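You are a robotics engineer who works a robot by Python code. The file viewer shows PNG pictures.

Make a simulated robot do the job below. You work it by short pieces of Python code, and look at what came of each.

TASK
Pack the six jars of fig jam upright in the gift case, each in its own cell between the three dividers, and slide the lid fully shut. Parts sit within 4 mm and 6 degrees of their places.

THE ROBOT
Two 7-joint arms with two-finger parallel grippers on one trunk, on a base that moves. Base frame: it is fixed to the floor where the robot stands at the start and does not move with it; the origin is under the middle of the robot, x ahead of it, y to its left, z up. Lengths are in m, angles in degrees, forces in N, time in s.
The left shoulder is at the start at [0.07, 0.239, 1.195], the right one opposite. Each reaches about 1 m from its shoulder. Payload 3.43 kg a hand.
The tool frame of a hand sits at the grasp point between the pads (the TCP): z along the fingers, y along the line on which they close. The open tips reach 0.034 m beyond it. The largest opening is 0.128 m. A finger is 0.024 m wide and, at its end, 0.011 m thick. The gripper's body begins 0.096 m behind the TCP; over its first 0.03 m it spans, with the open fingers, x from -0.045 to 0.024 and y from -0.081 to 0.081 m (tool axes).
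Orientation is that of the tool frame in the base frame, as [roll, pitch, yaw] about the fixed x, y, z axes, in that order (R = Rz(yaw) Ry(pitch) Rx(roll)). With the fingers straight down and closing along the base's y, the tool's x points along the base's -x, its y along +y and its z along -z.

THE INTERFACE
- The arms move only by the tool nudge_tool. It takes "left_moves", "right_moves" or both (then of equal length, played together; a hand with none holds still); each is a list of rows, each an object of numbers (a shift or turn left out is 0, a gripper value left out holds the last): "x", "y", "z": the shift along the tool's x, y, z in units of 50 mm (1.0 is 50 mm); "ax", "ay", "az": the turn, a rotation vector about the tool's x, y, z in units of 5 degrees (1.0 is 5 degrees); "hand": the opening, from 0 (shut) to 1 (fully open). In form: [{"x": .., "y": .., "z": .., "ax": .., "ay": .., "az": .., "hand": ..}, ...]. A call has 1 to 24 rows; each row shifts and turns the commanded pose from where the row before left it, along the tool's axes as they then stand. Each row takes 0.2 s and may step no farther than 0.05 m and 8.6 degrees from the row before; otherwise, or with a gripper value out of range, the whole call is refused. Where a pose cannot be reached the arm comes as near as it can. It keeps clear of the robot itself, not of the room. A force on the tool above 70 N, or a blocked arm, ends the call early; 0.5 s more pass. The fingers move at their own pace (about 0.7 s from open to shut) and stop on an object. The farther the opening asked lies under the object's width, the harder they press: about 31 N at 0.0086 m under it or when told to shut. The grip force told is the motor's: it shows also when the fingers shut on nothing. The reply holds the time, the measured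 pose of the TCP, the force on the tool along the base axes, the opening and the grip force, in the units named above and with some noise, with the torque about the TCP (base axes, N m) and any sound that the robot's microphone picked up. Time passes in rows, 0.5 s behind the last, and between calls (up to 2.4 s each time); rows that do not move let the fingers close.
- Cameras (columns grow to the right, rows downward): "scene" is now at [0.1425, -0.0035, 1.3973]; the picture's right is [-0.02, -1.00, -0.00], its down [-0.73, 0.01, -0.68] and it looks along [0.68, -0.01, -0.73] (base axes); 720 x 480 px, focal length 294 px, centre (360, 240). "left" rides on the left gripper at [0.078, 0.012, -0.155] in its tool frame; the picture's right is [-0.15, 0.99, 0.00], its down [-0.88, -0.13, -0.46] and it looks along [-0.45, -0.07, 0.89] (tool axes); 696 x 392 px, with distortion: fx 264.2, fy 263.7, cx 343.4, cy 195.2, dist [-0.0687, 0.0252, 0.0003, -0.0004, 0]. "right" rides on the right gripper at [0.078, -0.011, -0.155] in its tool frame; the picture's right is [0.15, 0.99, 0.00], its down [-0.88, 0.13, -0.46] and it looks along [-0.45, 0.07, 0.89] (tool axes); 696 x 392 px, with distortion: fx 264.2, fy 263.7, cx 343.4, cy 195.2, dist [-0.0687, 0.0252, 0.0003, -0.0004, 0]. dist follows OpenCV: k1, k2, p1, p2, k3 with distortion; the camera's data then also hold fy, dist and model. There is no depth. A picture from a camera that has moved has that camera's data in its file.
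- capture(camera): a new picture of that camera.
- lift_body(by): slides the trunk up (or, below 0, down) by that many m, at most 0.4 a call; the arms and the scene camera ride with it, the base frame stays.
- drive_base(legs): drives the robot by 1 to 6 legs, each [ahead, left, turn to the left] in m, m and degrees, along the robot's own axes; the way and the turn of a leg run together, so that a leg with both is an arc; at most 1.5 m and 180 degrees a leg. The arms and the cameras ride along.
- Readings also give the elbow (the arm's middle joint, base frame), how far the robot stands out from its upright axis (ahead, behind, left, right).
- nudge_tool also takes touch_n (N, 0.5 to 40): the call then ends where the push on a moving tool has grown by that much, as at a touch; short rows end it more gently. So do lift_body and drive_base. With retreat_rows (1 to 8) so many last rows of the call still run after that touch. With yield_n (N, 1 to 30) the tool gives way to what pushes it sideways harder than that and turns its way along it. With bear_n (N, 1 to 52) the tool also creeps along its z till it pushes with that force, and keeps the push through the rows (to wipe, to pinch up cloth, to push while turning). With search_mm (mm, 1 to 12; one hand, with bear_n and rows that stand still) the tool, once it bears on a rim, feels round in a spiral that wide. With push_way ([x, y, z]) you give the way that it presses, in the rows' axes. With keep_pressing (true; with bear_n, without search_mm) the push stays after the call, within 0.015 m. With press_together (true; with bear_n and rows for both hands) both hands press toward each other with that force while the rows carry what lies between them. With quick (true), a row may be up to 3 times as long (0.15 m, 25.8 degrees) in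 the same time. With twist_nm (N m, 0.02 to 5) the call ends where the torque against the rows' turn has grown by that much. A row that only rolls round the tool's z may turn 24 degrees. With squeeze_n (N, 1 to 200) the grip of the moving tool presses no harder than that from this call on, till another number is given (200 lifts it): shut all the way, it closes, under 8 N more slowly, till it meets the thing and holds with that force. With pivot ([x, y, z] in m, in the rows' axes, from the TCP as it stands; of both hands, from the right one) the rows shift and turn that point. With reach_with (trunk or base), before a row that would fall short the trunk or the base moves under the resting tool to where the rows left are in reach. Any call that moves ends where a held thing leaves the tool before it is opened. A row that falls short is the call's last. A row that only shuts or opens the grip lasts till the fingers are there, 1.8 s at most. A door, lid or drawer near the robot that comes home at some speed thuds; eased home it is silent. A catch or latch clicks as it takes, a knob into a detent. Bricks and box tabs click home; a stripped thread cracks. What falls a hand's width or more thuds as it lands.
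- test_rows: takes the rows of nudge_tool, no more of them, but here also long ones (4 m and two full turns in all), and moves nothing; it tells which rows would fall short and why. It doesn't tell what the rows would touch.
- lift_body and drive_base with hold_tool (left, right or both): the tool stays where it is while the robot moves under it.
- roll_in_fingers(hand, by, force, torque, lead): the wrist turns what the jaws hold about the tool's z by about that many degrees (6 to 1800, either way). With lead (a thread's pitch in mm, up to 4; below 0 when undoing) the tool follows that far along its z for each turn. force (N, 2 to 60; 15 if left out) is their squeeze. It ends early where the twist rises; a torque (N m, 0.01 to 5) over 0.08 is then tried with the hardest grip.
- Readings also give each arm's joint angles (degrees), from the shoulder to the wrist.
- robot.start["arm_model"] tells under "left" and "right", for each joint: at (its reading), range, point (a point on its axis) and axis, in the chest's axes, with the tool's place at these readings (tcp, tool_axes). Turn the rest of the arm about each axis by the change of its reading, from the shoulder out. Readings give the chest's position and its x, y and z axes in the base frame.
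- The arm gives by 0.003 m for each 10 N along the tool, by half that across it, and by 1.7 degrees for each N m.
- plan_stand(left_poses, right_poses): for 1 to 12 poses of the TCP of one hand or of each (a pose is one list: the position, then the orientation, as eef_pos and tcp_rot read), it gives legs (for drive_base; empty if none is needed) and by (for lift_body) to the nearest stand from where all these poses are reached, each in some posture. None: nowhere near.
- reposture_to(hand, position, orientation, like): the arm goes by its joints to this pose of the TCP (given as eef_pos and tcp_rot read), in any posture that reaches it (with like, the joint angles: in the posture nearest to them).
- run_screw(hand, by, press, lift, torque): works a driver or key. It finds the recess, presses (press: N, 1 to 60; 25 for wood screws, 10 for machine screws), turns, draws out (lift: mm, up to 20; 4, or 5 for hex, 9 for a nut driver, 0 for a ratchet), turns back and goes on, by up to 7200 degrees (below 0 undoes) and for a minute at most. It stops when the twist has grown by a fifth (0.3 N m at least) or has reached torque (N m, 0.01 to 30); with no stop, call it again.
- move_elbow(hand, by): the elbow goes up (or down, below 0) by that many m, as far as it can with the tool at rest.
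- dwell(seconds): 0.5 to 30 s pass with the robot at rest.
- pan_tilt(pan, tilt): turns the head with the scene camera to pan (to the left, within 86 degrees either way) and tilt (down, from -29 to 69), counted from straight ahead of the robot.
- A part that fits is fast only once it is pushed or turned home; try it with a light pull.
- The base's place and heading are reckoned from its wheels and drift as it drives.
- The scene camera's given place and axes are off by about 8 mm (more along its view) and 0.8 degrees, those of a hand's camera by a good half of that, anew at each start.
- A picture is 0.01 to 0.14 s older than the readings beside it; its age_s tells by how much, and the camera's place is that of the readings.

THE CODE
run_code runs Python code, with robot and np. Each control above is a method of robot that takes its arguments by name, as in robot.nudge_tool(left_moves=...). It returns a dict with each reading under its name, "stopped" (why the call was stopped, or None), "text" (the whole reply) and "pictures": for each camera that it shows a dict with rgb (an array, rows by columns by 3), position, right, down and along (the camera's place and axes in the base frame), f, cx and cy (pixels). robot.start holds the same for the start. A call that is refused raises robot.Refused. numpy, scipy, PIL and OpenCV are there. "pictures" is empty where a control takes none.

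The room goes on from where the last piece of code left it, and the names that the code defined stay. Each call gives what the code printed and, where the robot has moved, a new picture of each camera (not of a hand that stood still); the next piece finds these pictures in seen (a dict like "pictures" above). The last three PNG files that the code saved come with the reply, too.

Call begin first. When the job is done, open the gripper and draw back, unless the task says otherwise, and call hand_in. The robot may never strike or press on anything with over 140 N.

Request:
begin()

```text
The code runs in /workdir/runs/start0.
time_s: 0.0
left_eef_pos: [0.5965, 0.0368, 1.1267]
left_tcp_rot: [179.9, -0.1, 180.0]
left_contact_force: [-0.3, -0.1, -0.6]
left_ft_torque: [0.0, 0.0, 0.02]
left_finger_gap: 0.1281
left_gripper_force: 0.0
left_joint angles: [100.3, 18.3, -78.3, 91.5, -79.7, 104.5, -104.5]
left_elbow: [0.481, 0.3437, 1.2759]
right_eef_pos: [0.4168, -0.3779, 1.099]
right_tcp_rot: [179.9, -0.1, -179.9]
right_contact_force: [0.4, -0.2, 0.2]
right_ft_torque: [0.0, 0.01, 0.02]
right_finger_gap: 0.1282
right_gripper_force: 0.0
right_joint angles: [80.1, 69.0, -50.6, 129.6, -72.6, 115.1, -116.7]
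right_elbow: [0.246, -0.6306, 1.1826]
trunk travel left (down, up): [-0.675, 0.265]
robot x, y, heading: [0.0033, 0.0024, -0.0]
stands out: [0.644, 0.299, 0.415, 0.714]
chest position: [0.0047, -0.0011, 1.1952]
chest axes: [[1.0, 0.0, -0.0038], [0.0, 1.0, 0.0014], [0.0038, -0.0014, 1.0]]
head pan, tilt: [-1.0, 46.7]
at 0 s; pictures: scene, right, left
```

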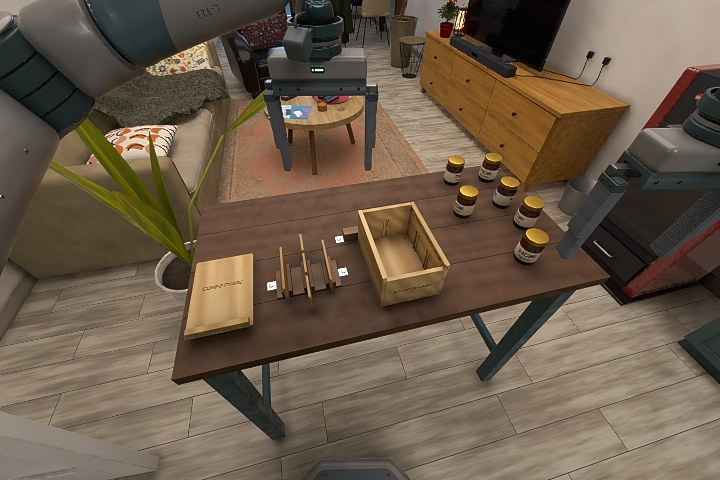

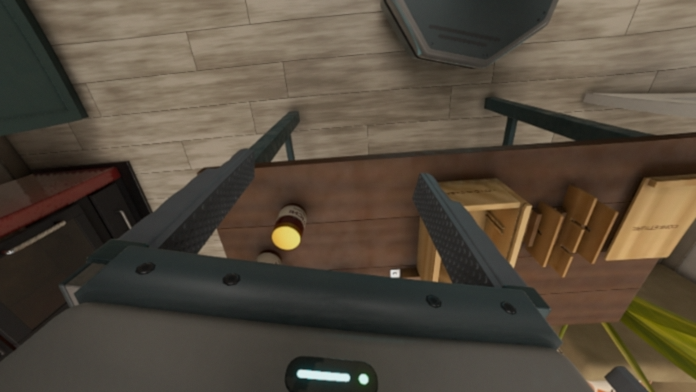

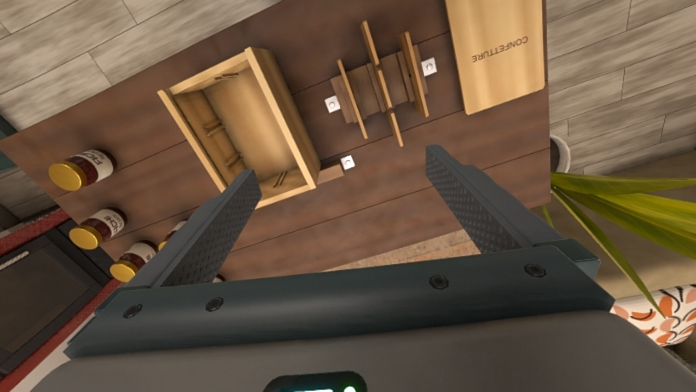

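```python
import numpy as np, cv2
from PIL import Image
print(robot.start.keys())
for k,v in robot.start['pictures'].items():
    print(k,{a:(b if a!='rgb' else b.shape) for a,b in v.items()})
print(robot.start['arm_model'])
def crop(p,box,s,name):
    im=Image.fromarray(p['rgb']).crop(box)
    im=im.resize((int(im.width*s),int(im.height*s)),Image.LANCZOS)
    im.save(name)
P=robot.start['pictures']
crop(P['scene'],(160,130,620,400),3,'a.png')
crop(P['left'],(140,0,560,220),3,'b.png')
```

```text
dict_keys(['stopped', 'text', 'time_s', 'left_eef_pos', 'left_tcp_rot', 'left_contact_force', 'left_ft_torque', 'left_finger_gap', 'left_gripper_force', 'left_joint angles', 'left_elbow', 'right_eef_pos', 'right_tcp_rot', 'right_contact_force', 'right_ft_torque', 'right_finger_gap', 'right_gripper_force', 'right_joint angles', 'right_elbow', 'trunk travel left (down, up)', 'robot x, y, heading', 'stands out', 'chest position', 'chest axes', 'head pan, tilt', 'pictures', 'arm_model'])
scene {'position': array([ 0.1425, -0.0035,  1.3973]), 'right': array([-0.0176, -0.9998, -0.0013]), 'down': array([-0.7303,  0.0138, -0.683 ]), 'along': array([ 0.6829, -0.011 , -0.7304]), 'f': 293.7, 'cx': 360.0, 'cy': 240.0, 'age_s': 0.048, 'rgb': (480, 720, 3)}
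right {'position': array([ 0.3381, -0.3891,  1.2531]), 'right': array([-0.1462,  0.9892,  0.0014]), 'down': array([0.8809, 0.1297, 0.4551]), 'along': array([ 0.45  ,  0.0678, -0.8905]), 'f': 264.2, 'cx': 343.4, 'cy': 195.2, 'fy': 263.7, 'dist': array([-0.0687,  0.0252,  0.0003, -0.0004,  0.    ]), 'model': 'radial', 'age_s': 0.036, 'rgb': (392, 696, 3)}
left {'position': array([0.5205, 0.0483, 1.2843]), 'right': array([ 1.448e-01,  9.894e-01, -1.000e-04]), 'down': array([ 0.8814, -0.1289,  0.4544]), 'along': array([ 0.4496, -0.0659, -0.8908]), 'f': 264.2, 'cx': 343.4, 'cy': 195.2, 'fy': 263.7, 'dist': array([-0.0687,  0.0252,  0.0003, -0.0004,  0.    ]), 'model': 'radial', 'age_s': 0.024, 'rgb': (392, 696, 3)}
{'left': {'at': [100.3, 18.3, -78.25, 91.47, -79.67, 104.46, -104.48], 'range': [[-66.0, 170.0], [-23.0, 147.0], [-147.0, 147.0], [2.0, 144.0], [-164.0, 164.0], [-115.0, 115.0], [-172.0, 172.0]], 'point': [[0.0654, 0.165, 0.0004], [0.0654, 0.2411, 0.0003], [0.1854, 0.2815, 0.0225], [0.474, 0.3454, 0.0828], [0.5306, 0.254, 0.1159], [0.5858, 0.0395, 0.1738], [0.5861, 0.0394, 0.1188]], 'axis': [[0.0, -1.0, 0.0014], [-0.1826, 0.0014, 0.9832], [-0.9335, -0.3142, -0.1729], [0.2416, -0.1946, -0.9507], [-0.2411, 0.9369, -0.2531], [0.968, 0.2507, 0.006], [-0.0067, 0.0019, 1.0]], 'slides': [False, False, False, False, False, False, False], 'tcp': [0.5874, 0.0391, -0.0622], 'tool_axes': [[-1.0, -0.0007, -0.0067], [-0.0007, 1.0, -0.0019], [0.0067, -0.0019, -1.0]]}, 'right': {'at': [80.12, 69.0, -50.6, 129.64, -72.64, 115.13, -116.73], 'range': [[-66.0, 170.0], [-23.0, 147.0], [-147.0, 147.0], [2.0, 144.0], [-164.0, 164.0], [-115.0, 115.0], [-172.0, 172.0]], 'point': [[0.0654, -0.1616, 0.0008], [0.0654, -0.2378, 0.001], [0.1108, -0.3577, -0.0066], [0.2434, -0.6287, -0.0078], [0.3129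, -0.5592, 0.0471], [0.4054, -0.3739, 0.1446], [0.4058, -0.374, 0.0896]], 'axis': [[0.0, -1.0, 0.0014], [-0.1679, -0.0014, -0.9858], [0.3532, -0.9337, -0.0588], [-0.4545, -0.2262, 0.8616], [0.4043, 0.8094, 0.4258], [-0.8931, 0.4497, -0.0068], [0.0066, -0.0019, -1.0]], 'slides': [False, False, False, False, False, False, False], 'tcp': [0.407, -0.3744, -0.0914], 'tool_axes': [[-1.0, 0.0, -0.0066], [0.0, 1.0, -0.0019], [0.0066, -0.0019, -1.0]]}}
at 0 s; pictures: a.png, b.png
```

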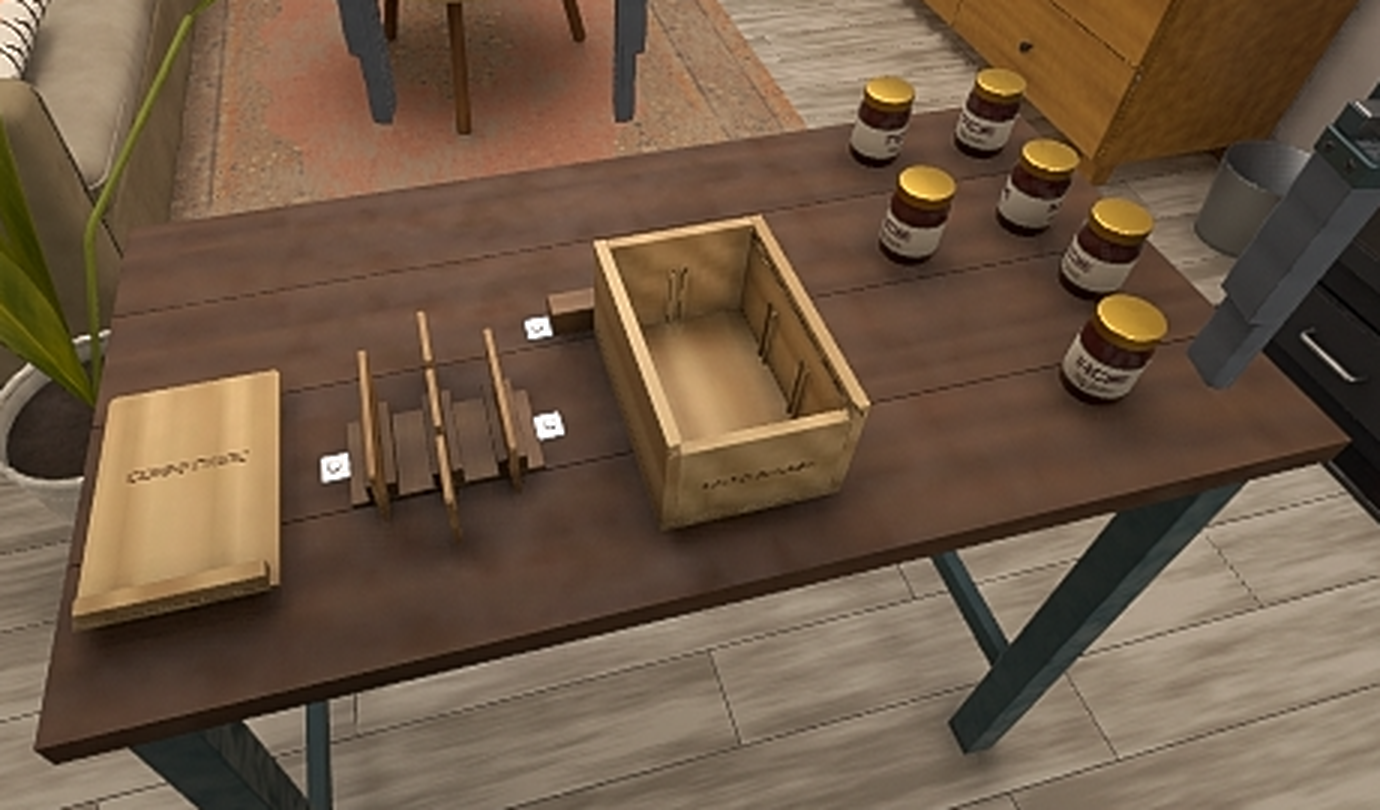

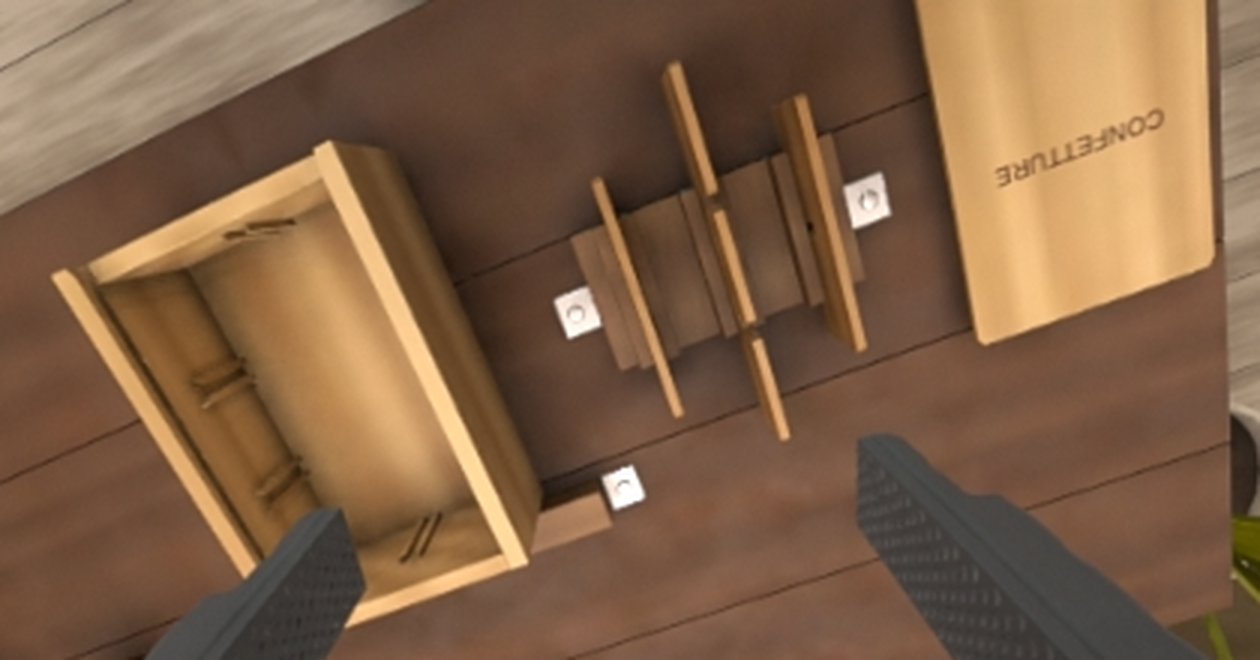

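```python
from scipy.spatial.transform import Rotation as Rot
from scipy.optimize import least_squares
np.set_printoptions(precision=4,suppress=True,linewidth=150)
def ray(p,u,v):
    if 'dist' in p and p['dist'] is not None:
        K=np.array([[p['f'],0,p['cx']],[0,p['fy'],p['cy']],[0,0,1]])
        x,y=cv2.undistortPointsIter(np.array([[[u,v]]],float),K,np.array(p['dist'],float),None,None,(3,50,1e-9))[0,0]
    else:
        x=(u-p['cx'])/p['f'];y=(v-p['cy'])/p['f']
    d=np.array(p['along'])+x*np.array(p['right'])+y*np.array(p['down'])
    return np.array(p['position'],float),d/np.linalg.norm(d)
def proj(p,X):
    X=np.atleast_2d(X)-np.array(p['position'])
    x=X@np.array(p['right']);y=X@np.array(p['down']);z=X@np.array(p['along'])
    x=x/z;y=y/z
    if 'dist' in p and p['dist'] is not None:
        k1,k2,p1,p2,k3=p['dist'];r2=x*x+y*y
        f=1+k1*r2+k2*r2*r2+k3*r2**3
        xd=x*f+2*p1*x*y+p2*(r2+2*x*x);yd=y*f+p1*(r2+2*y*y)+2*p2*x*y
        return np.c_[p['cx']+p['f']*xd,p['cy']+p['fy']*yd]
    return np.c_[p['cx']+p['f']*x,p['cy']+p['f']*y]
def onz(p,u,v,z):
    o,d=ray(p,u,v);return o+d*(z-o[2])/d[2]
def tri(obs):
    A=np.zeros((3,3));b=np.zeros(3)
    for p,u,v in obs:
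        o,d=ray(p,u,v);M=np.eye(3)-np.outer(d,d);A+=M;b+=M@o
    X=np.linalg.solve(A,b)
    return X,[np.round(proj(p,X)[0]-[u,v],1) for p,u,v in obs]
S=P['scene'];L=P['left']
def s(u,v):return (S,160+u/3-.33,130+v/3-.33)
def l(u,v):return (L,140+u/3-.33,v/3-.33)
for n,a,b in [('tagL',(335,467),(868,200)),('tagR',(549,426),(578,313)),('tagB',(538,328),(623,487)),
 ('caseFarLeft',(594,241),(527,563)),('caseNearLeft',(667,446),(330,141)),('caseNearRight',(870,405),(52,274)),
 ('lidFarRight',(277,371),(982,345)),('lidFarLeft',(110,398),(1213,265)),('longFar',(421,313),(785,439)),('longNear',(452,503),(674,63)),
 ('sLfar',(361,352),(861,350)),('sLnear',(379,480),(800,95)),('sRfar',(488,330),(679,415)),('sRnear',(514,455),(598,179))]:
    print(n,*tri([s(*a),l(*b)]))
```

```text
tagL [0.544  0.1935 0.8133] [array([3.2, 0.2]), array([ 4.7, -1. ])]
tagR [0.5797 0.0263 0.8185] [array([ 2.4, -0.5]), array([ 3.3, -1.2])]
tagB [0.6838 0.0377 0.8254] [array([ 2.3, -0.6]), array([ 3.3, -1.3])]
caseFarLeft [ 0.6766 -0.0114  0.9341] [array([ 2. , -0.8]), array([ 3.1, -1.6])]
caseNearLeft [ 0.484  -0.0569  0.9228] [array([ 2.3, -0.9]), array([ 3.7, -1.7])]
caseNearRight [ 0.514  -0.195   0.9243] [array([ 1. , -0.7]), array([ 1.8, -0.9])]
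lidFarRight [0.6276 0.2529 0.8321] [array([3.3, 0.6]), array([ 5.2, -0.5])]
lidFarLeft [0.6018 0.3838 0.8285] [array([3.8, 1.3]), array([ 6.4, -0.2])]
longFar [0.6516 0.1292 0.8775] [array([ 3., -0.]), array([ 4.5, -1. ])]
longNear [0.4724 0.0887 0.8736] [array([ 2.6, -0.2]), array([ 3.9, -1.3])]
sLfar [0.6114 0.1717 0.8741] [array([3.4, 0.3]), array([ 5.3, -0.9])]
sLnear [0.4928 0.1432 0.8716] [array([2.1, 0.1]), array([ 3.2, -0.9])]
sRfar [0.6298 0.0736 0.8802] [array([ 2.5, -0.3]), array([ 3.8, -1.2])]
sRnear [0.5141 0.0482 0.8709] [array([ 2.5, -0.4]), array([ 3.7, -1.3])]
at 0 s; pictures: none, as the robot has not moved
```

```python
import pickle,os
ST=dict(robot.start)
def upd(r):
    for k,v in r.items():
        if k!='pictures': ST[k]=v
    return r
def pose(h):
    return np.array(ST[h+'_eef_pos'],float),Rot.from_euler('xyz',ST[h+'_tcp_rot'],degrees=True).as_matrix()
R0=np.diag([-1.,1,-1])
def Rz(a):return Rot.from_euler('z',a,degrees=True).as_matrix()
def Ry(a):return Rot.from_euler('y',a,degrees=True).as_matrix()
def Rx(a):return Rot.from_euler('x',a,degrees=True).as_matrix()
def down(yaw,pitch=0,roll=0):
    # pitch>0: fingers lean forward (along heading)
    return Rz(yaw)@Ry(-pitch)@Rx(roll)@R0
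def mkrows(p,R,p1,R1,step=0.04,ang=7,hand=None,nmin=1):
    p1=np.array(p1,float)
    w=Rot.from_matrix(R.T@R1).as_rotvec()
    n=int(max(nmin,np.ceil(np.linalg.norm(p1-p)/step),np.ceil(np.degrees(np.linalg.norm(w))/ang)))
    rows=[];Rc=R.copy();dR=Rot.from_rotvec(w/n).as_matrix()
    for i in range(n):
        d=Rc.T@(p1-p)/n/0.05;a=np.degrees(w/n)/5
        r=dict(x=float(d[0]),y=float(d[1]),z=float(d[2]),ax=float(a[0]),ay=float(a[1]),az=float(a[2]))
        if hand is not None:r['hand']=float(hand)
        rows.append(r);Rc=Rc@dR
    return rows
def brief(h):
    p,R=pose(h)
    print(h,'p',p,'rot',ST[h+'_tcp_rot'],'F',ST[h+'_contact_force'],'T',ST[h+'_ft_torque'],'gap',ST[h+'_finger_gap'],'g',ST[h+'_gripper_force'],'stop',ST['stopped'])
def test(h,p1,R1):
    p,R=pose(h)
    rows=mkrows(p,R,p1,R1,step=1,ang=170)
    r=robot.test_rows(**{h+'_moves':rows});print(r['text'])
for h,pp,RR in [('left',[0.60,0.10,1.0],down(13)),('left',[0.60,-0.1,1.0],down(13)),('left',[0.60,-0.1,1.05],down(-77)),('left',[0.60,-0.1,1.05],down(103)),('right',[0.60,-0.1,1.05],down(13)),('right',[0.60,-0.1,1.05],down(103)),('right',[0.60,-0.1,1.05],down(-77)),('right',[0.8,-0.4,0.9],down(13))]:
    test(h,pp,RR)
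```

```text
every row is in reach
every row is in reach
left hand would fall short: row 1 (row 1: joint 7 at its end (1 is at the shoulder); short by 0.014 m and 6.0 degrees; another posture of the arm reaches the last pose; with reach_with the robot looks for a place from which the rows are in reach)
every row is in reach
every row is in reach
right hand would fall short: row 1 (row 1: joint 7 at its end (1 is at the shoulder); short by 0.117 m and 35.0 degrees; another posture of the arm reaches the last pose; with reach_with the robot looks for a place from which the rows are in reach)
every row is in reach
right hand would fall short: row 1 (row 1: joint 7 at its end (1 is at the shoulder); short by 0.046 m and 1.0 degrees; another posture of the arm reaches the last pose; with reach_with the robot looks for a place from which the rows are in reach)
at 0 s; pictures: scene
```

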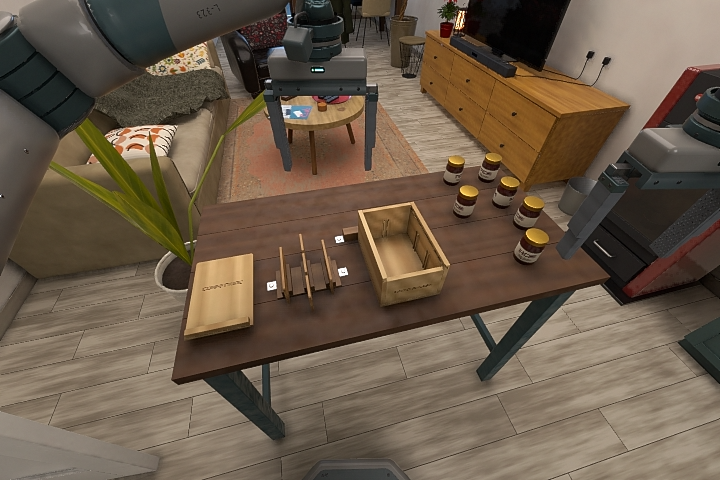

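```python
def nudge(h,rows,**kw):
    r=upd(robot.nudge_tool(**{h+'_moves':rows},**kw))
    if r['stopped']: print('STOPPED:',r['stopped'])
    return r
def goto(h,p1,R1=None,step=0.03,ang=6,hand=None,check=True,nmin=1,**kw):
    p,R=pose(h)
    if R1 is None:R1=R
    rows=mkrows(p,R,p1,R1,step,ang,hand,nmin)
    r=None
    for i in range(0,len(rows),24):
        if check:
            t=robot.test_rows(**{h+'_moves':rows[i:i+24]})['text']
            if 'every row is in reach' not in t:
                raise RuntimeError(t)
        r=nudge(h,rows[i:i+24],**kw)
        if r['stopped']:break
    return r
V={}
def snap(cam,name,save=False):
    r=upd(robot.capture(camera=cam))
    p=dict(r['pictures'][cam]);p['cam']=cam
    if cam!='scene':p['tcp']=pose(cam)
    V[name]=p
    if save:Image.fromarray(p['rgb']).resize((p['rgb'].shape[1]*2,p['rgb'].shape[0]*2),Image.LANCZOS).save(name+'.png')
    return p
r=goto('left',[0.60,0.10,1.0],down(13))
print(r['text'])
r=robot.capture(camera='left');print(r['text']);print(r.keys())
snap('left','L1',True)
```

```text
time_s: 2.5
left_eef_pos: [0.5978, 0.1, 1.0001]
left_tcp_rot: [-180.0, 0.2, -167.0]
left_contact_force: [0.3, 0.2, 1.0]
left_ft_torque: [0.01, -0.01, -0.01]
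left_finger_gap: 0.1281
left_gripper_force: 0.1
left_joint angles: [92.9, 28.1, -87.5, 101.1, -87.3, 93.1, -93.8]
left_elbow: [0.4623, 0.4123, 1.2173]
right_eef_pos: [0.4169, -0.3779, 1.0989]
right_tcp_rot: [179.9, -0.1, -179.9]
right_contact_force: [0.3, -0.1, 0.8]
right_ft_torque: [0.01, -0.02, 0.03]
right_finger_gap: 0.1282
right_gripper_force: 0.0
right_joint angles: [79.8, 69.1, -50.7, 129.6, -72.9, 114.9, -117.0]
right_elbow: [0.2453, -0.6308, 1.1875]
left joints allow a turn about the tool's z of: [70.0, -270.0]
trunk travel left (down, up): [-0.675, 0.265]
robot x, y, heading: [0.0033, 0.0024, -0.0]
stands out: [0.645, 0.299, 0.478, 0.714]
chest position: [0.0034, -0.0005, 1.1959]
chest axes: [[1.0, 0.0, -0.0038], [0.0, 1.0, 0.0011], [0.0038, -0.0011, 1.0]]
head pan, tilt: [-1.0, 46.7]
taken
dict_keys(['stopped', 'text', 'taken', 'pictures'])
at 2 s; pictures: scene, left, L1.png
```

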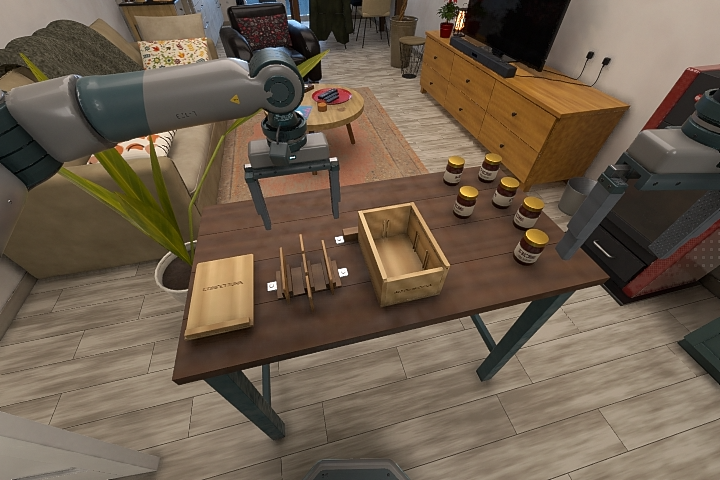

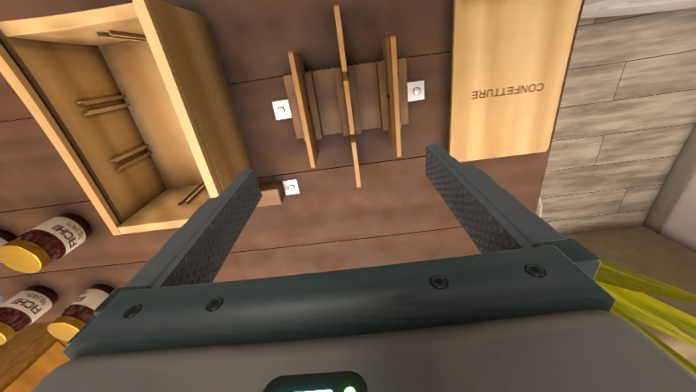

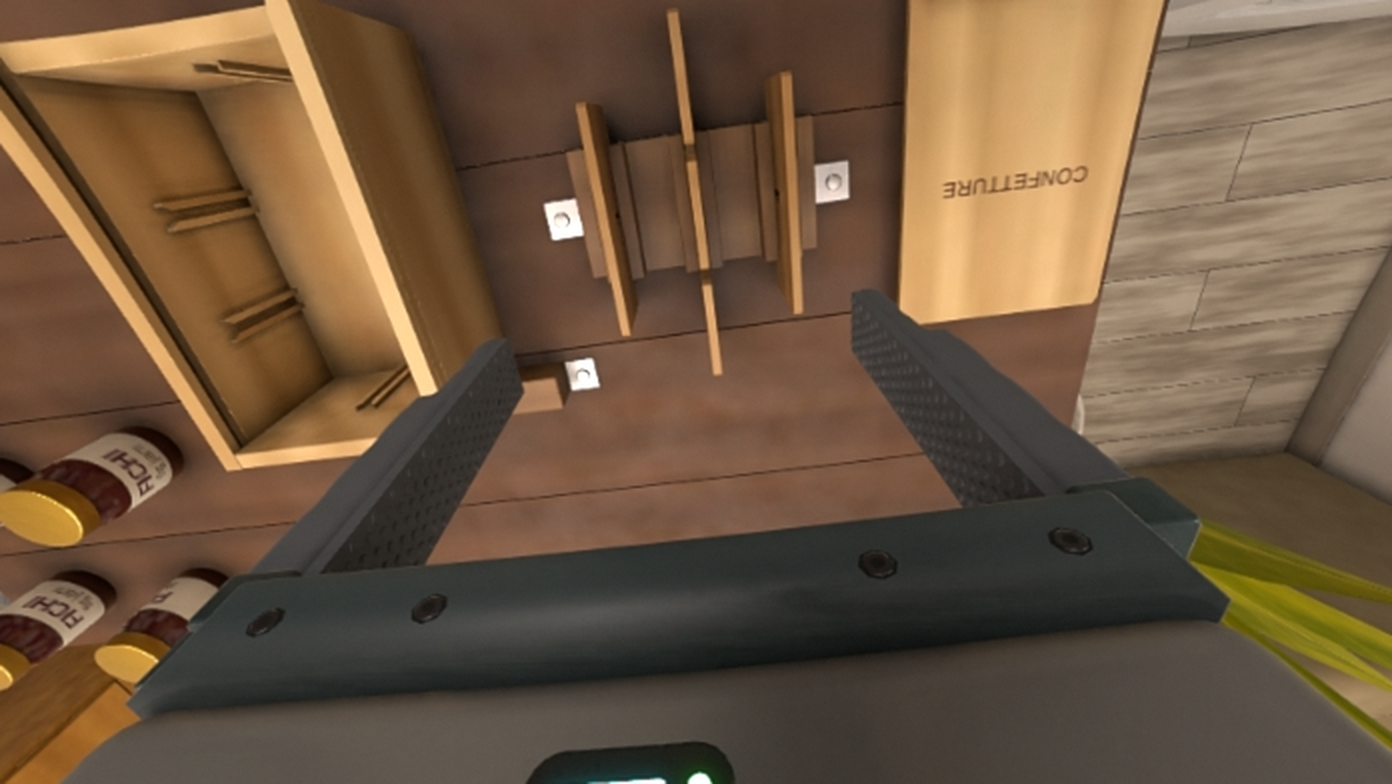

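```python
views=[('L2',[0.66,0.12,0.96],down(13)),('L3',[0.66,0.12,1.02],down(13,-15)),('L4',[0.66,-0.08,1.02],down(13)),('L5',[0.62,-0.10,1.03],down(-35)),('L6',[0.60,0.02,1.03],down(-35)),('L7',[0.60,0.0,1.03],down(60))]
for n,pp,RR in views:
    goto('left',pp,RR);brief('left');snap('left',n)
def mont(names,fn,cols=2,s=1.0):
    ims=[V[n]['rgb'] for n in names]
    while len(ims)%cols:ims.append(np.zeros_like(ims[0]))
    im=np.vstack([np.hstack(ims[i:i+cols]) for i in range(0,len(ims),cols)])
    im=Image.fromarray(im)
    if s!=1: im=im.resize((int(im.width*s),int(im.height*s)),Image.LANCZOS)
    im.save(fn)
mont([v[0] for v in views],'m.png')
```

```text
left p [0.66   0.1198 0.9608] rot [179.8, -0.2, -167.1] F [0.3, 0.3, 0.9] T [-0.02, -0.02, 0.02] gap 0.1281 g 0.1 stop None
left p [0.6609 0.1214 1.0185] rot [-179.6, -15.1, -167.0] F [0.2, -0.5, -0.1] T [-0.01, 0.01, -0.01] gap 0.1281 g 0.1 stop None
left p [ 0.66   -0.0807  1.0213] rot [179.7, 0.1, -166.7] F [-0.1, 0.7, 0.1] T [-0.02, -0.03, -0.01] gap 0.1281 g 0.1 stop None
left p [ 0.62   -0.0987  1.0307] rot [179.9, -0.1, 144.8] F [-0.4, -0.7, 0.0] T [-0.02, -0.01, -0.01] gap 0.1281 g 0.1 stop None
left p [0.5998 0.0184 1.0276] rot [180.0, 0.0, 144.8] F [0.6, 0.2, 0.0] T [0.03, -0.01, 0.01] gap 0.1281 g 0.0 stop None
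left p [ 0.6016 -0.0001  1.0307] rot [-179.9, -0.1, -120.1] F [0.1, 0.1, -0.1] T [-0.02, 0.0, 0.03] gap 0.1281 g 0.0 stop None
at 15 s; pictures: scene, left, m.png
```

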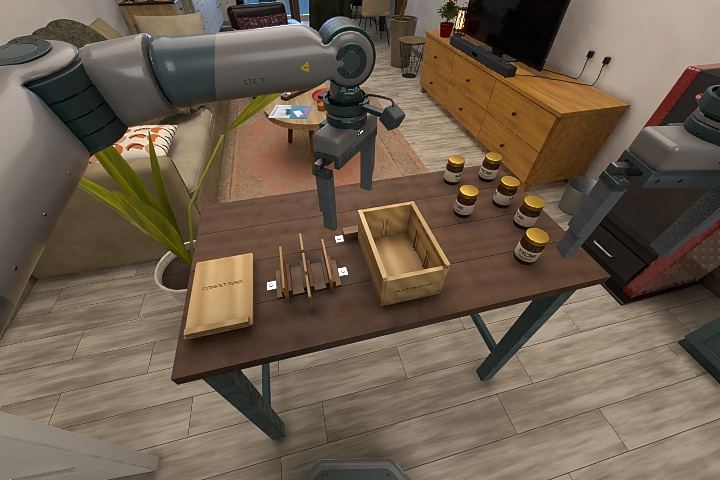

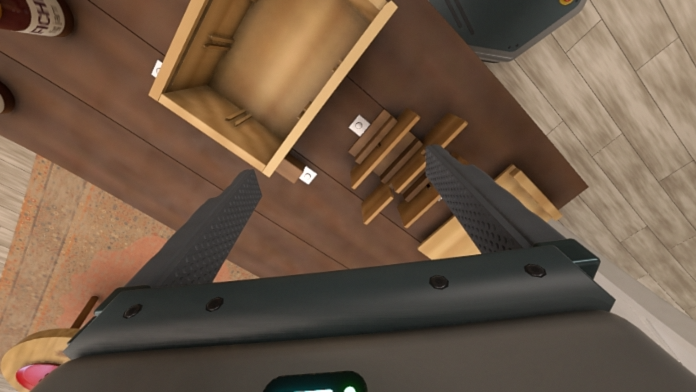

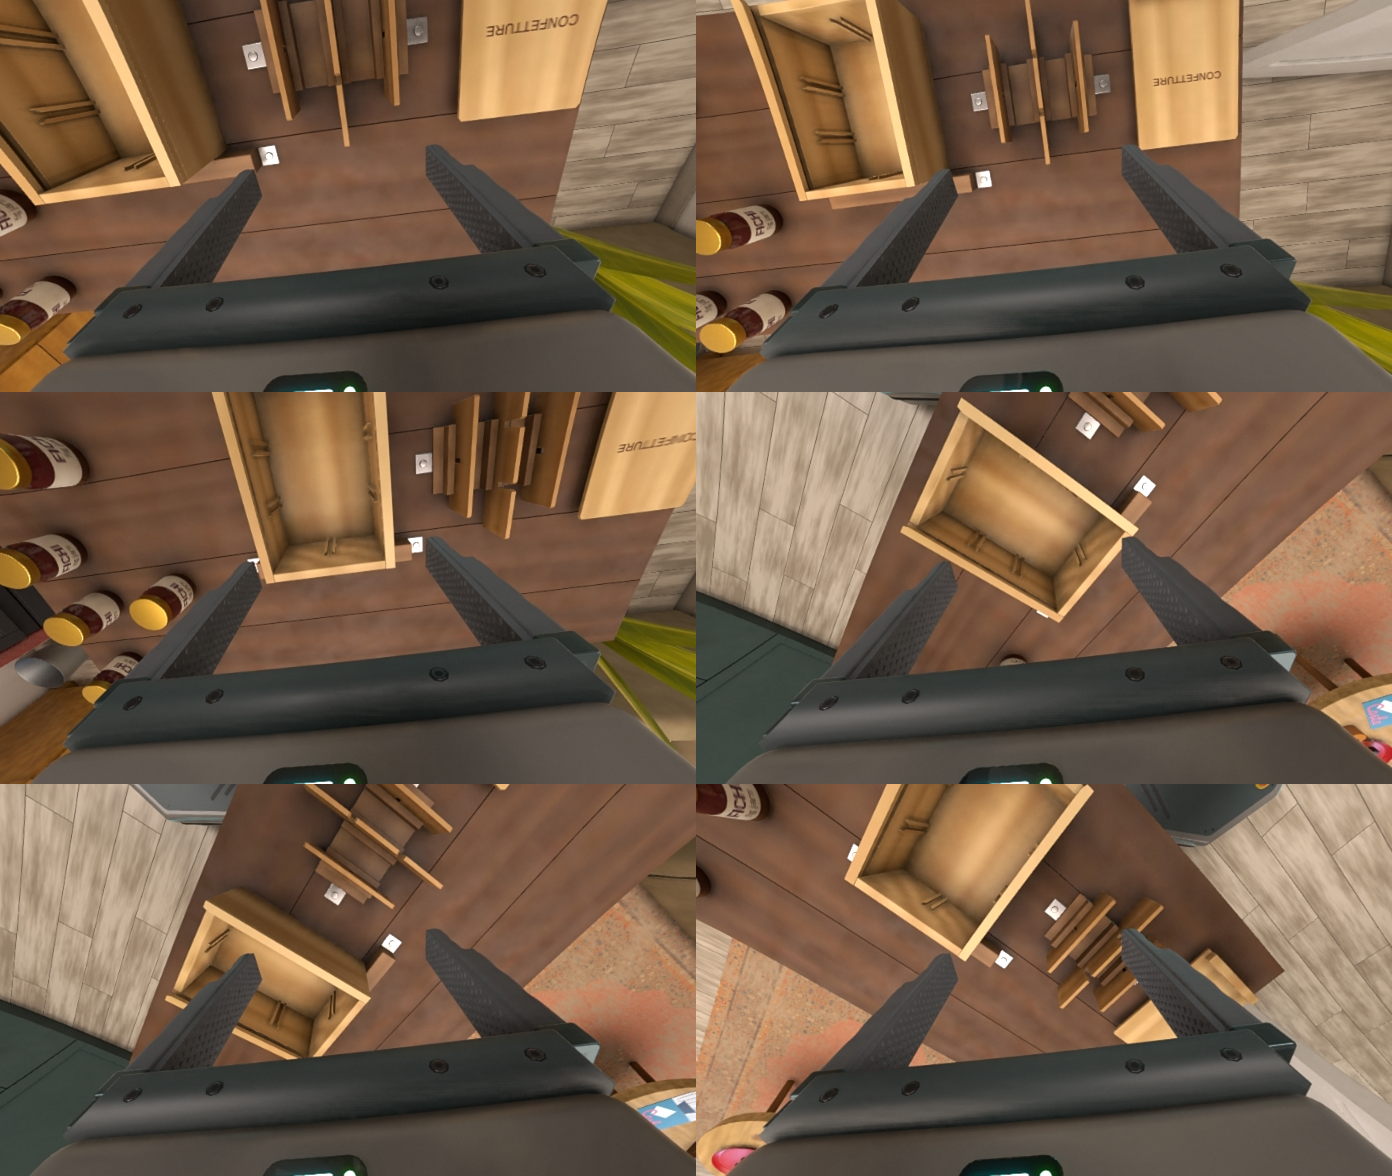

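```python
views=[('L8',[0.57,-0.02,1.02],down(103)),('L9',[0.57,0.10,0.99],down(103)),('L10',[0.54,0.0,1.03],down(150)),('L11',[0.50,0.06,1.01],down(193)),('L12',[0.50,-0.11,1.02],down(193)),('L13',[0.57,-0.08,1.03],down(103,-15))]
for n,pp,RR in views:
    goto('left',pp,RR,ang=7);brief('left');snap('left',n)
mont([v[0] for v in views],'m.png')
```

```text
left p [ 0.5689 -0.0197  1.0212] rot [179.9, 0.1, -76.8] F [-0.4, 0.0, -0.1] T [0.0, 0.02, 0.02] gap 0.1281 g 0.1 stop None
left p [0.5684 0.1002 0.9889] rot [180.0, 0.0, -76.9] F [-0.2, 0.6, -0.7] T [0.0, 0.01, -0.01] gap 0.1281 g 0.2 stop None
left p [ 0.5405 -0.0001  1.0312] rot [-180.0, -0.1, -30.0] F [-0.4, -0.8, 0.2] T [-0.02, 0.0, -0.02] gap 0.1281 g 0.1 stop None
left p [0.5016 0.0593 1.0086] rot [179.7, 0.1, 12.9] F [0.2, 0.5, -0.2] T [0.01, -0.02, 0.0] gap 0.1281 g 0.1 stop None
left p [ 0.4997 -0.1088  1.0187] rot [-179.9, -0.4, 12.9] F [0.2, 1.0, -0.4] T [0.01, 0.03, 0.0] gap 0.1281 g 0.2 stop None
left p [ 0.5687 -0.0795  1.0299] rot [179.9, -15.0, -76.9] F [0.6, 1.0, 0.0] T [0.0, 0.02, -0.04] gap 0.1281 g 0.1 stop None
at 27 s; pictures: scene, left, m.png
```

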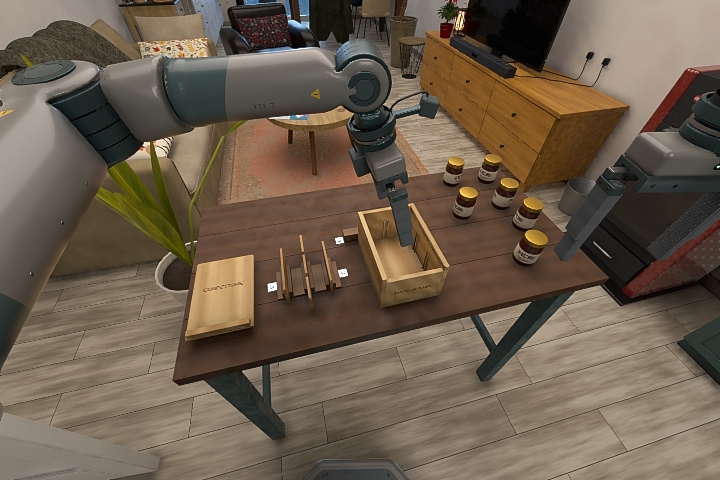

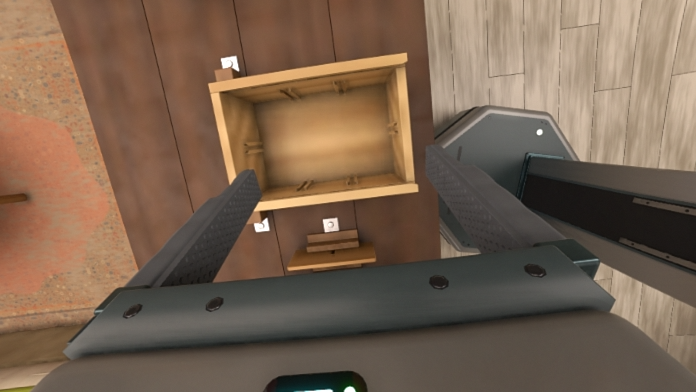

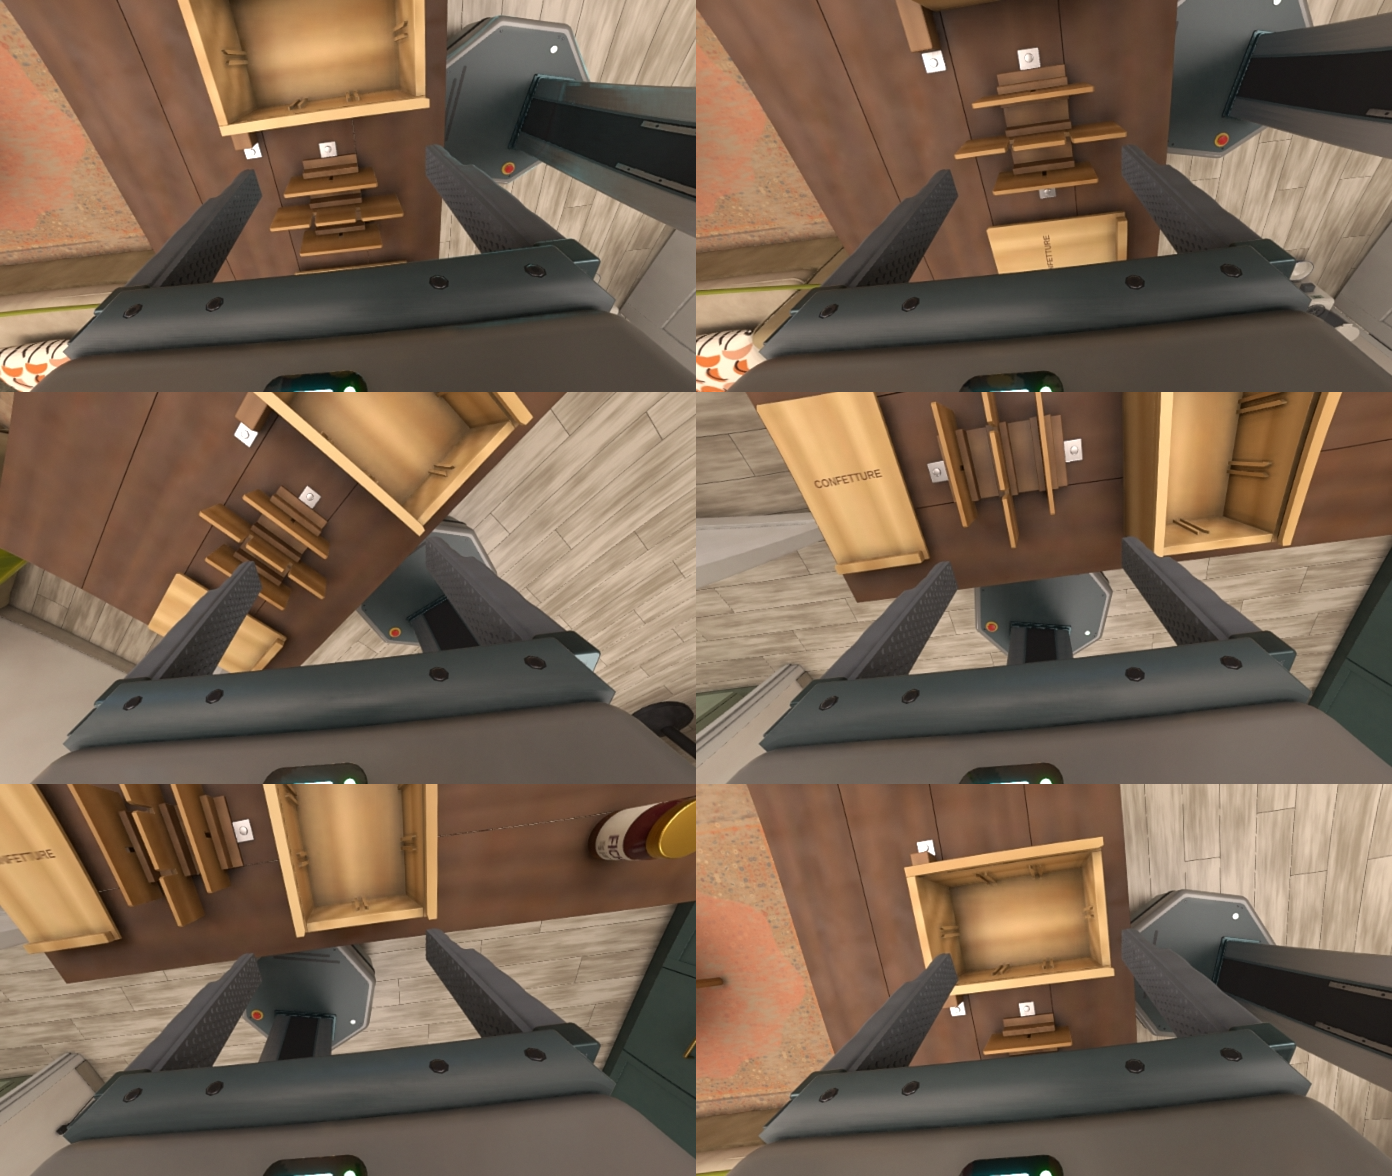

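```python
V['L0']=dict(P['left']);V['L0']['cam']='left'
V['L0']['tcp']=(np.array(robot.start['left_eef_pos']),Rot.from_euler('xyz',robot.start['left_tcp_rot'],degrees=True).as_matrix())
LN=['L%d'%i for i in range(14)]
def camRT(p):
    return np.array(p['position'],float),np.c_[p['right'],p['down'],p['along']]
for n in LN[:6]:
    p=V[n];t,R=p['tcp'];c,Rc=camRT(p)
    print(n,R.T@(c-t),Rot.from_matrix(R.T@Rc).as_rotvec(degrees=True))
pts0={'tagL':[0.544,0.1935,0.816],'tagR':[0.5797,0.0263,0.816],'tagB':[0.684,0.0377,0.816]}
def tiles(X,names,fn,r=20,s=4,cols=7,views=None,extra=None):
    out=[]
    for n in names:
        p=(views or V)[n];u,v=proj(p,X)[0]
        if not(0<u<p['rgb'].shape[1] and 0<v<p['rgb'].shape[0]):continue
        u0,v0=int(round(u))-r,int(round(v))-r
        im=np.array(Image.fromarray(p['rgb']).crop((u0,v0,u0+2*r+1,v0+2*r+1)).resize(((2*r+1)*s,)*2,Image.BICUBIC))
        cv2.drawMarker(im,(int((u-u0+.5)*s),int((v-v0+.5)*s)),(0,255,0),cv2.MARKER_CROSS,7,1)
        cv2.putText(im,n,(2,12),0,0.45,(0,255,255),1)
        out.append(im)
    while len(out)%cols:out.append(np.zeros_like(out[0]))
    im=np.vstack([np.hstack(out[i:i+cols]) for i in range(0,len(out),cols)])
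    if fn:Image.fromarray(im).save(fn)
    return im
Image.fromarray(np.vstack([tiles(X,LN,None) for X in pts0.values()])).save('t.png')
```

```text
L0 [ 0.0763  0.0118 -0.1574] [-20.0087 -23.3044  96.2594]
L1 [ 0.0776  0.0112 -0.1555] [-20.0641 -23.3949  96.2158]
L2 [ 0.0771  0.0118 -0.1564] [-19.9842 -23.2455  96.1507]
L3 [ 0.0771  0.0098 -0.1577] [-20.1422 -23.172   96.323 ]
L4 [ 0.0754  0.0119 -0.1567] [-20.0001 -23.3531  96.3231]
L5 [ 0.0762  0.0116 -0.1558] [-20.1218 -23.3275  96.2299]
at 27 s; pictures: t.png
```

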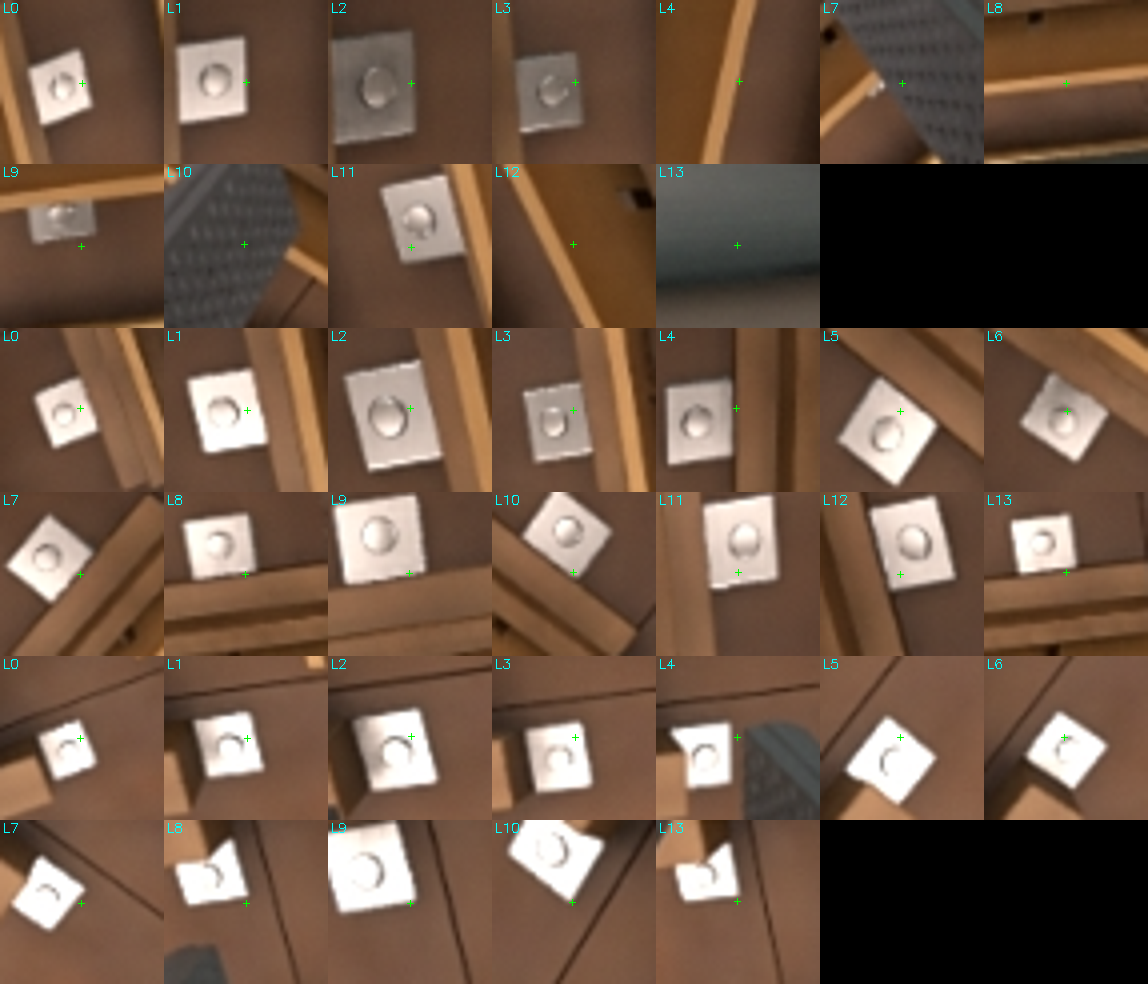

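```python
for i in range(6):
    r=upd(robot.dwell(seconds=0.5));p=robot.capture(camera='left')['pictures']['left']
    print(r['left_eef_pos'],r['left_tcp_rot'],p['position'],p['along'],p['right'],r['chest position'])
```

```text
[0.5687, -0.0796, 1.0298] [179.9, -15.0, -76.9] [ 0.5676 -0.1163  1.2001] [ 0.0152  0.2142 -0.9767] [-0.9953 -0.0903 -0.0352] [0.0053, -0.0025, 1.1987]
[0.5687, -0.0796, 1.0298] [179.9, -15.0, -76.9] [ 0.5676 -0.1164  1.2001] [ 0.0152  0.2143 -0.9767] [-0.9952 -0.0907 -0.0353] [0.0053, -0.0025, 1.1987]
[0.5687, -0.0797, 1.0298] [179.9, -15.0, -76.9] [ 0.5676 -0.1164  1.2002] [ 0.0152  0.2143 -0.9767] [-0.9952 -0.0906 -0.0353] [0.0053, -0.0026, 1.1987]
[0.5687, -0.0797, 1.0298] [179.9, -15.0, -76.9] [ 0.5675 -0.1164  1.2002] [ 0.0152  0.2143 -0.9767] [-0.9952 -0.0906 -0.0353] [0.0053, -0.0026, 1.1987]
[0.5687, -0.0797, 1.0298] [179.9, -15.0, -76.9] [ 0.5676 -0.1164  1.2001] [ 0.0152  0.2143 -0.9767] [-0.9952 -0.0906 -0.0353] [0.0053, -0.0026, 1.1987]
[0.5687, -0.0797, 1.0298] [179.9, -15.0, -76.9] [ 0.5676 -0.1164  1.2001] [ 0.0152  0.2144 -0.9767] [-0.9952 -0.0906 -0.0353] [0.0053, -0.0026, 1.1987]
at 30 s; pictures: scene
```

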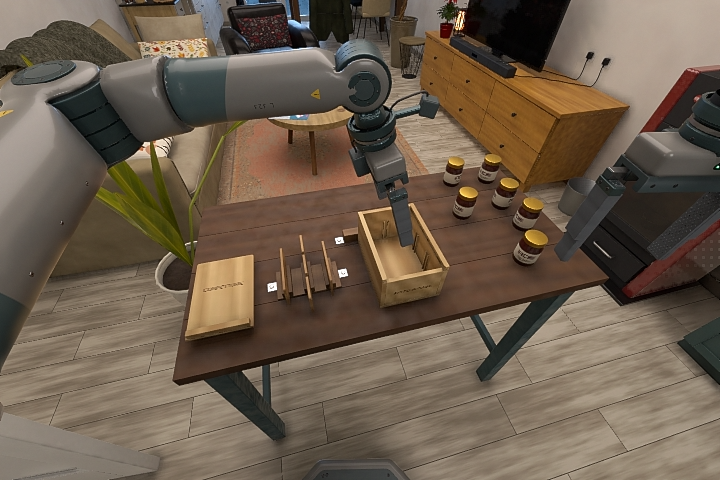

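```python
raw={'tagL':{'L0':(62,88),'L1':(215,80),'L2':(378,87),'L3':(553,90),'L11':(419,221)},
'tagR':dict(L0=(63,414),L1=(223,412),L2=(387,415),L3=(553,422),L4=(697,423),L5=(886,433),L6=(1064,421),L7=(47,557),L8=(219,545),L9=(378,535),L10=(567,531),L11=(744,539),L12=(914,542),L13=(1042,543)),
'tagB':dict(L0=(68,751),L1=(230,747),L2=(395,753),L3=(560,758),L4=(704,758),L5=(892,762),L6=(1066,750),L7=(47,897),L8=(209,878),L9=(366,873),L10=(552,850),L13=(704,877))}
OBS=[]
for k,d in raw.items():
    for n,(a,b) in d.items():
        u,v=proj(V[n],pts0[k])[0]
        OBS.append((k,n,round(u)-20+(a%164+.5)/4-.5,round(v)-20+(b%164+.5)/4-.5))
def mk(p,c,Rc):
    q=dict(p);q['position']=c;q['right'],q['down'],q['along']=Rc.T;return q
def orth(M):
    U,_,Vt=np.linalg.svd(M);return U@Vt
MOUNT={}
MOUNT['left']=(np.mean([V[n]['tcp'][1].T@(camRT(V[n])[0]-V[n]['tcp'][0]) for n in LN],0),orth(np.mean([V[n]['tcp'][1].T@camRT(V[n])[1] for n in LN],0)))
print(MOUNT['left'])
def corr(p,he,mode):
    if mode=='cam':
        c,Rc=camRT(p);Rc=orth(Rc)
    else:
        t,R=p['tcp'];m=MOUNT[p['cam']];c=t+R@m[0];Rc=R@m[1]
    return mk(p,c+Rc@he[:3],Rc@Rot.from_rotvec(he[3:6]).as_matrix())
for mode in ['cam','tcp']:
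    keys=list(pts0)
    def res(x):
        out=[]
        for k,n,u,v in OBS:
            i=keys.index(k);out+=list(proj(corr(V[n],x[:6],mode),x[6+3*i:9+3*i])[0]-[u,v])
        return np.r_[out,x[:3]/0.005*.5,x[3:6]/0.01*.5]
    sol=least_squares(res,np.r_[np.zeros(6),np.ravel(list(pts0.values()))])
    print(mode,sol.x[:3],np.degrees(sol.x[3:6]),sol.x[6:].reshape(-1,3),np.std(sol.fun[:-6]))
```

```text
(array([ 0.0771,  0.0112, -0.1562]), array([[-0.1457, -0.8805, -0.4511],
       [ 0.9893, -0.1295, -0.0667],
       [ 0.0003, -0.456 ,  0.89  ]]))
cam [0.0029 0.0036 0.0034] [ 0.2572  0.1361 -0.2736] [[0.5474 0.1905 0.8053]
 [0.586  0.0208 0.8057]
 [0.6961 0.0344 0.8053]] 0.42051546531161643
tcp [0.0024 0.0001 0.0045] [-0.1147  0.2455 -0.2307] [[0.5468 0.1908 0.802 ]
 [0.5851 0.0209 0.8032]
 [0.6949 0.0347 0.8036]] 0.4821977669713122
at 30 s; pictures: none, as the robot has not moved
```

```python
crop(V['L13'],(190,35,440,235),5,'a.png')
crop(V['L11'],(420,0,660,180),5,'b.png')
crop(V['L1'],(0,0,260,245),4.5,'c.png')
```

```text
at 30 s; pictures: a.png, b.png, c.png
```

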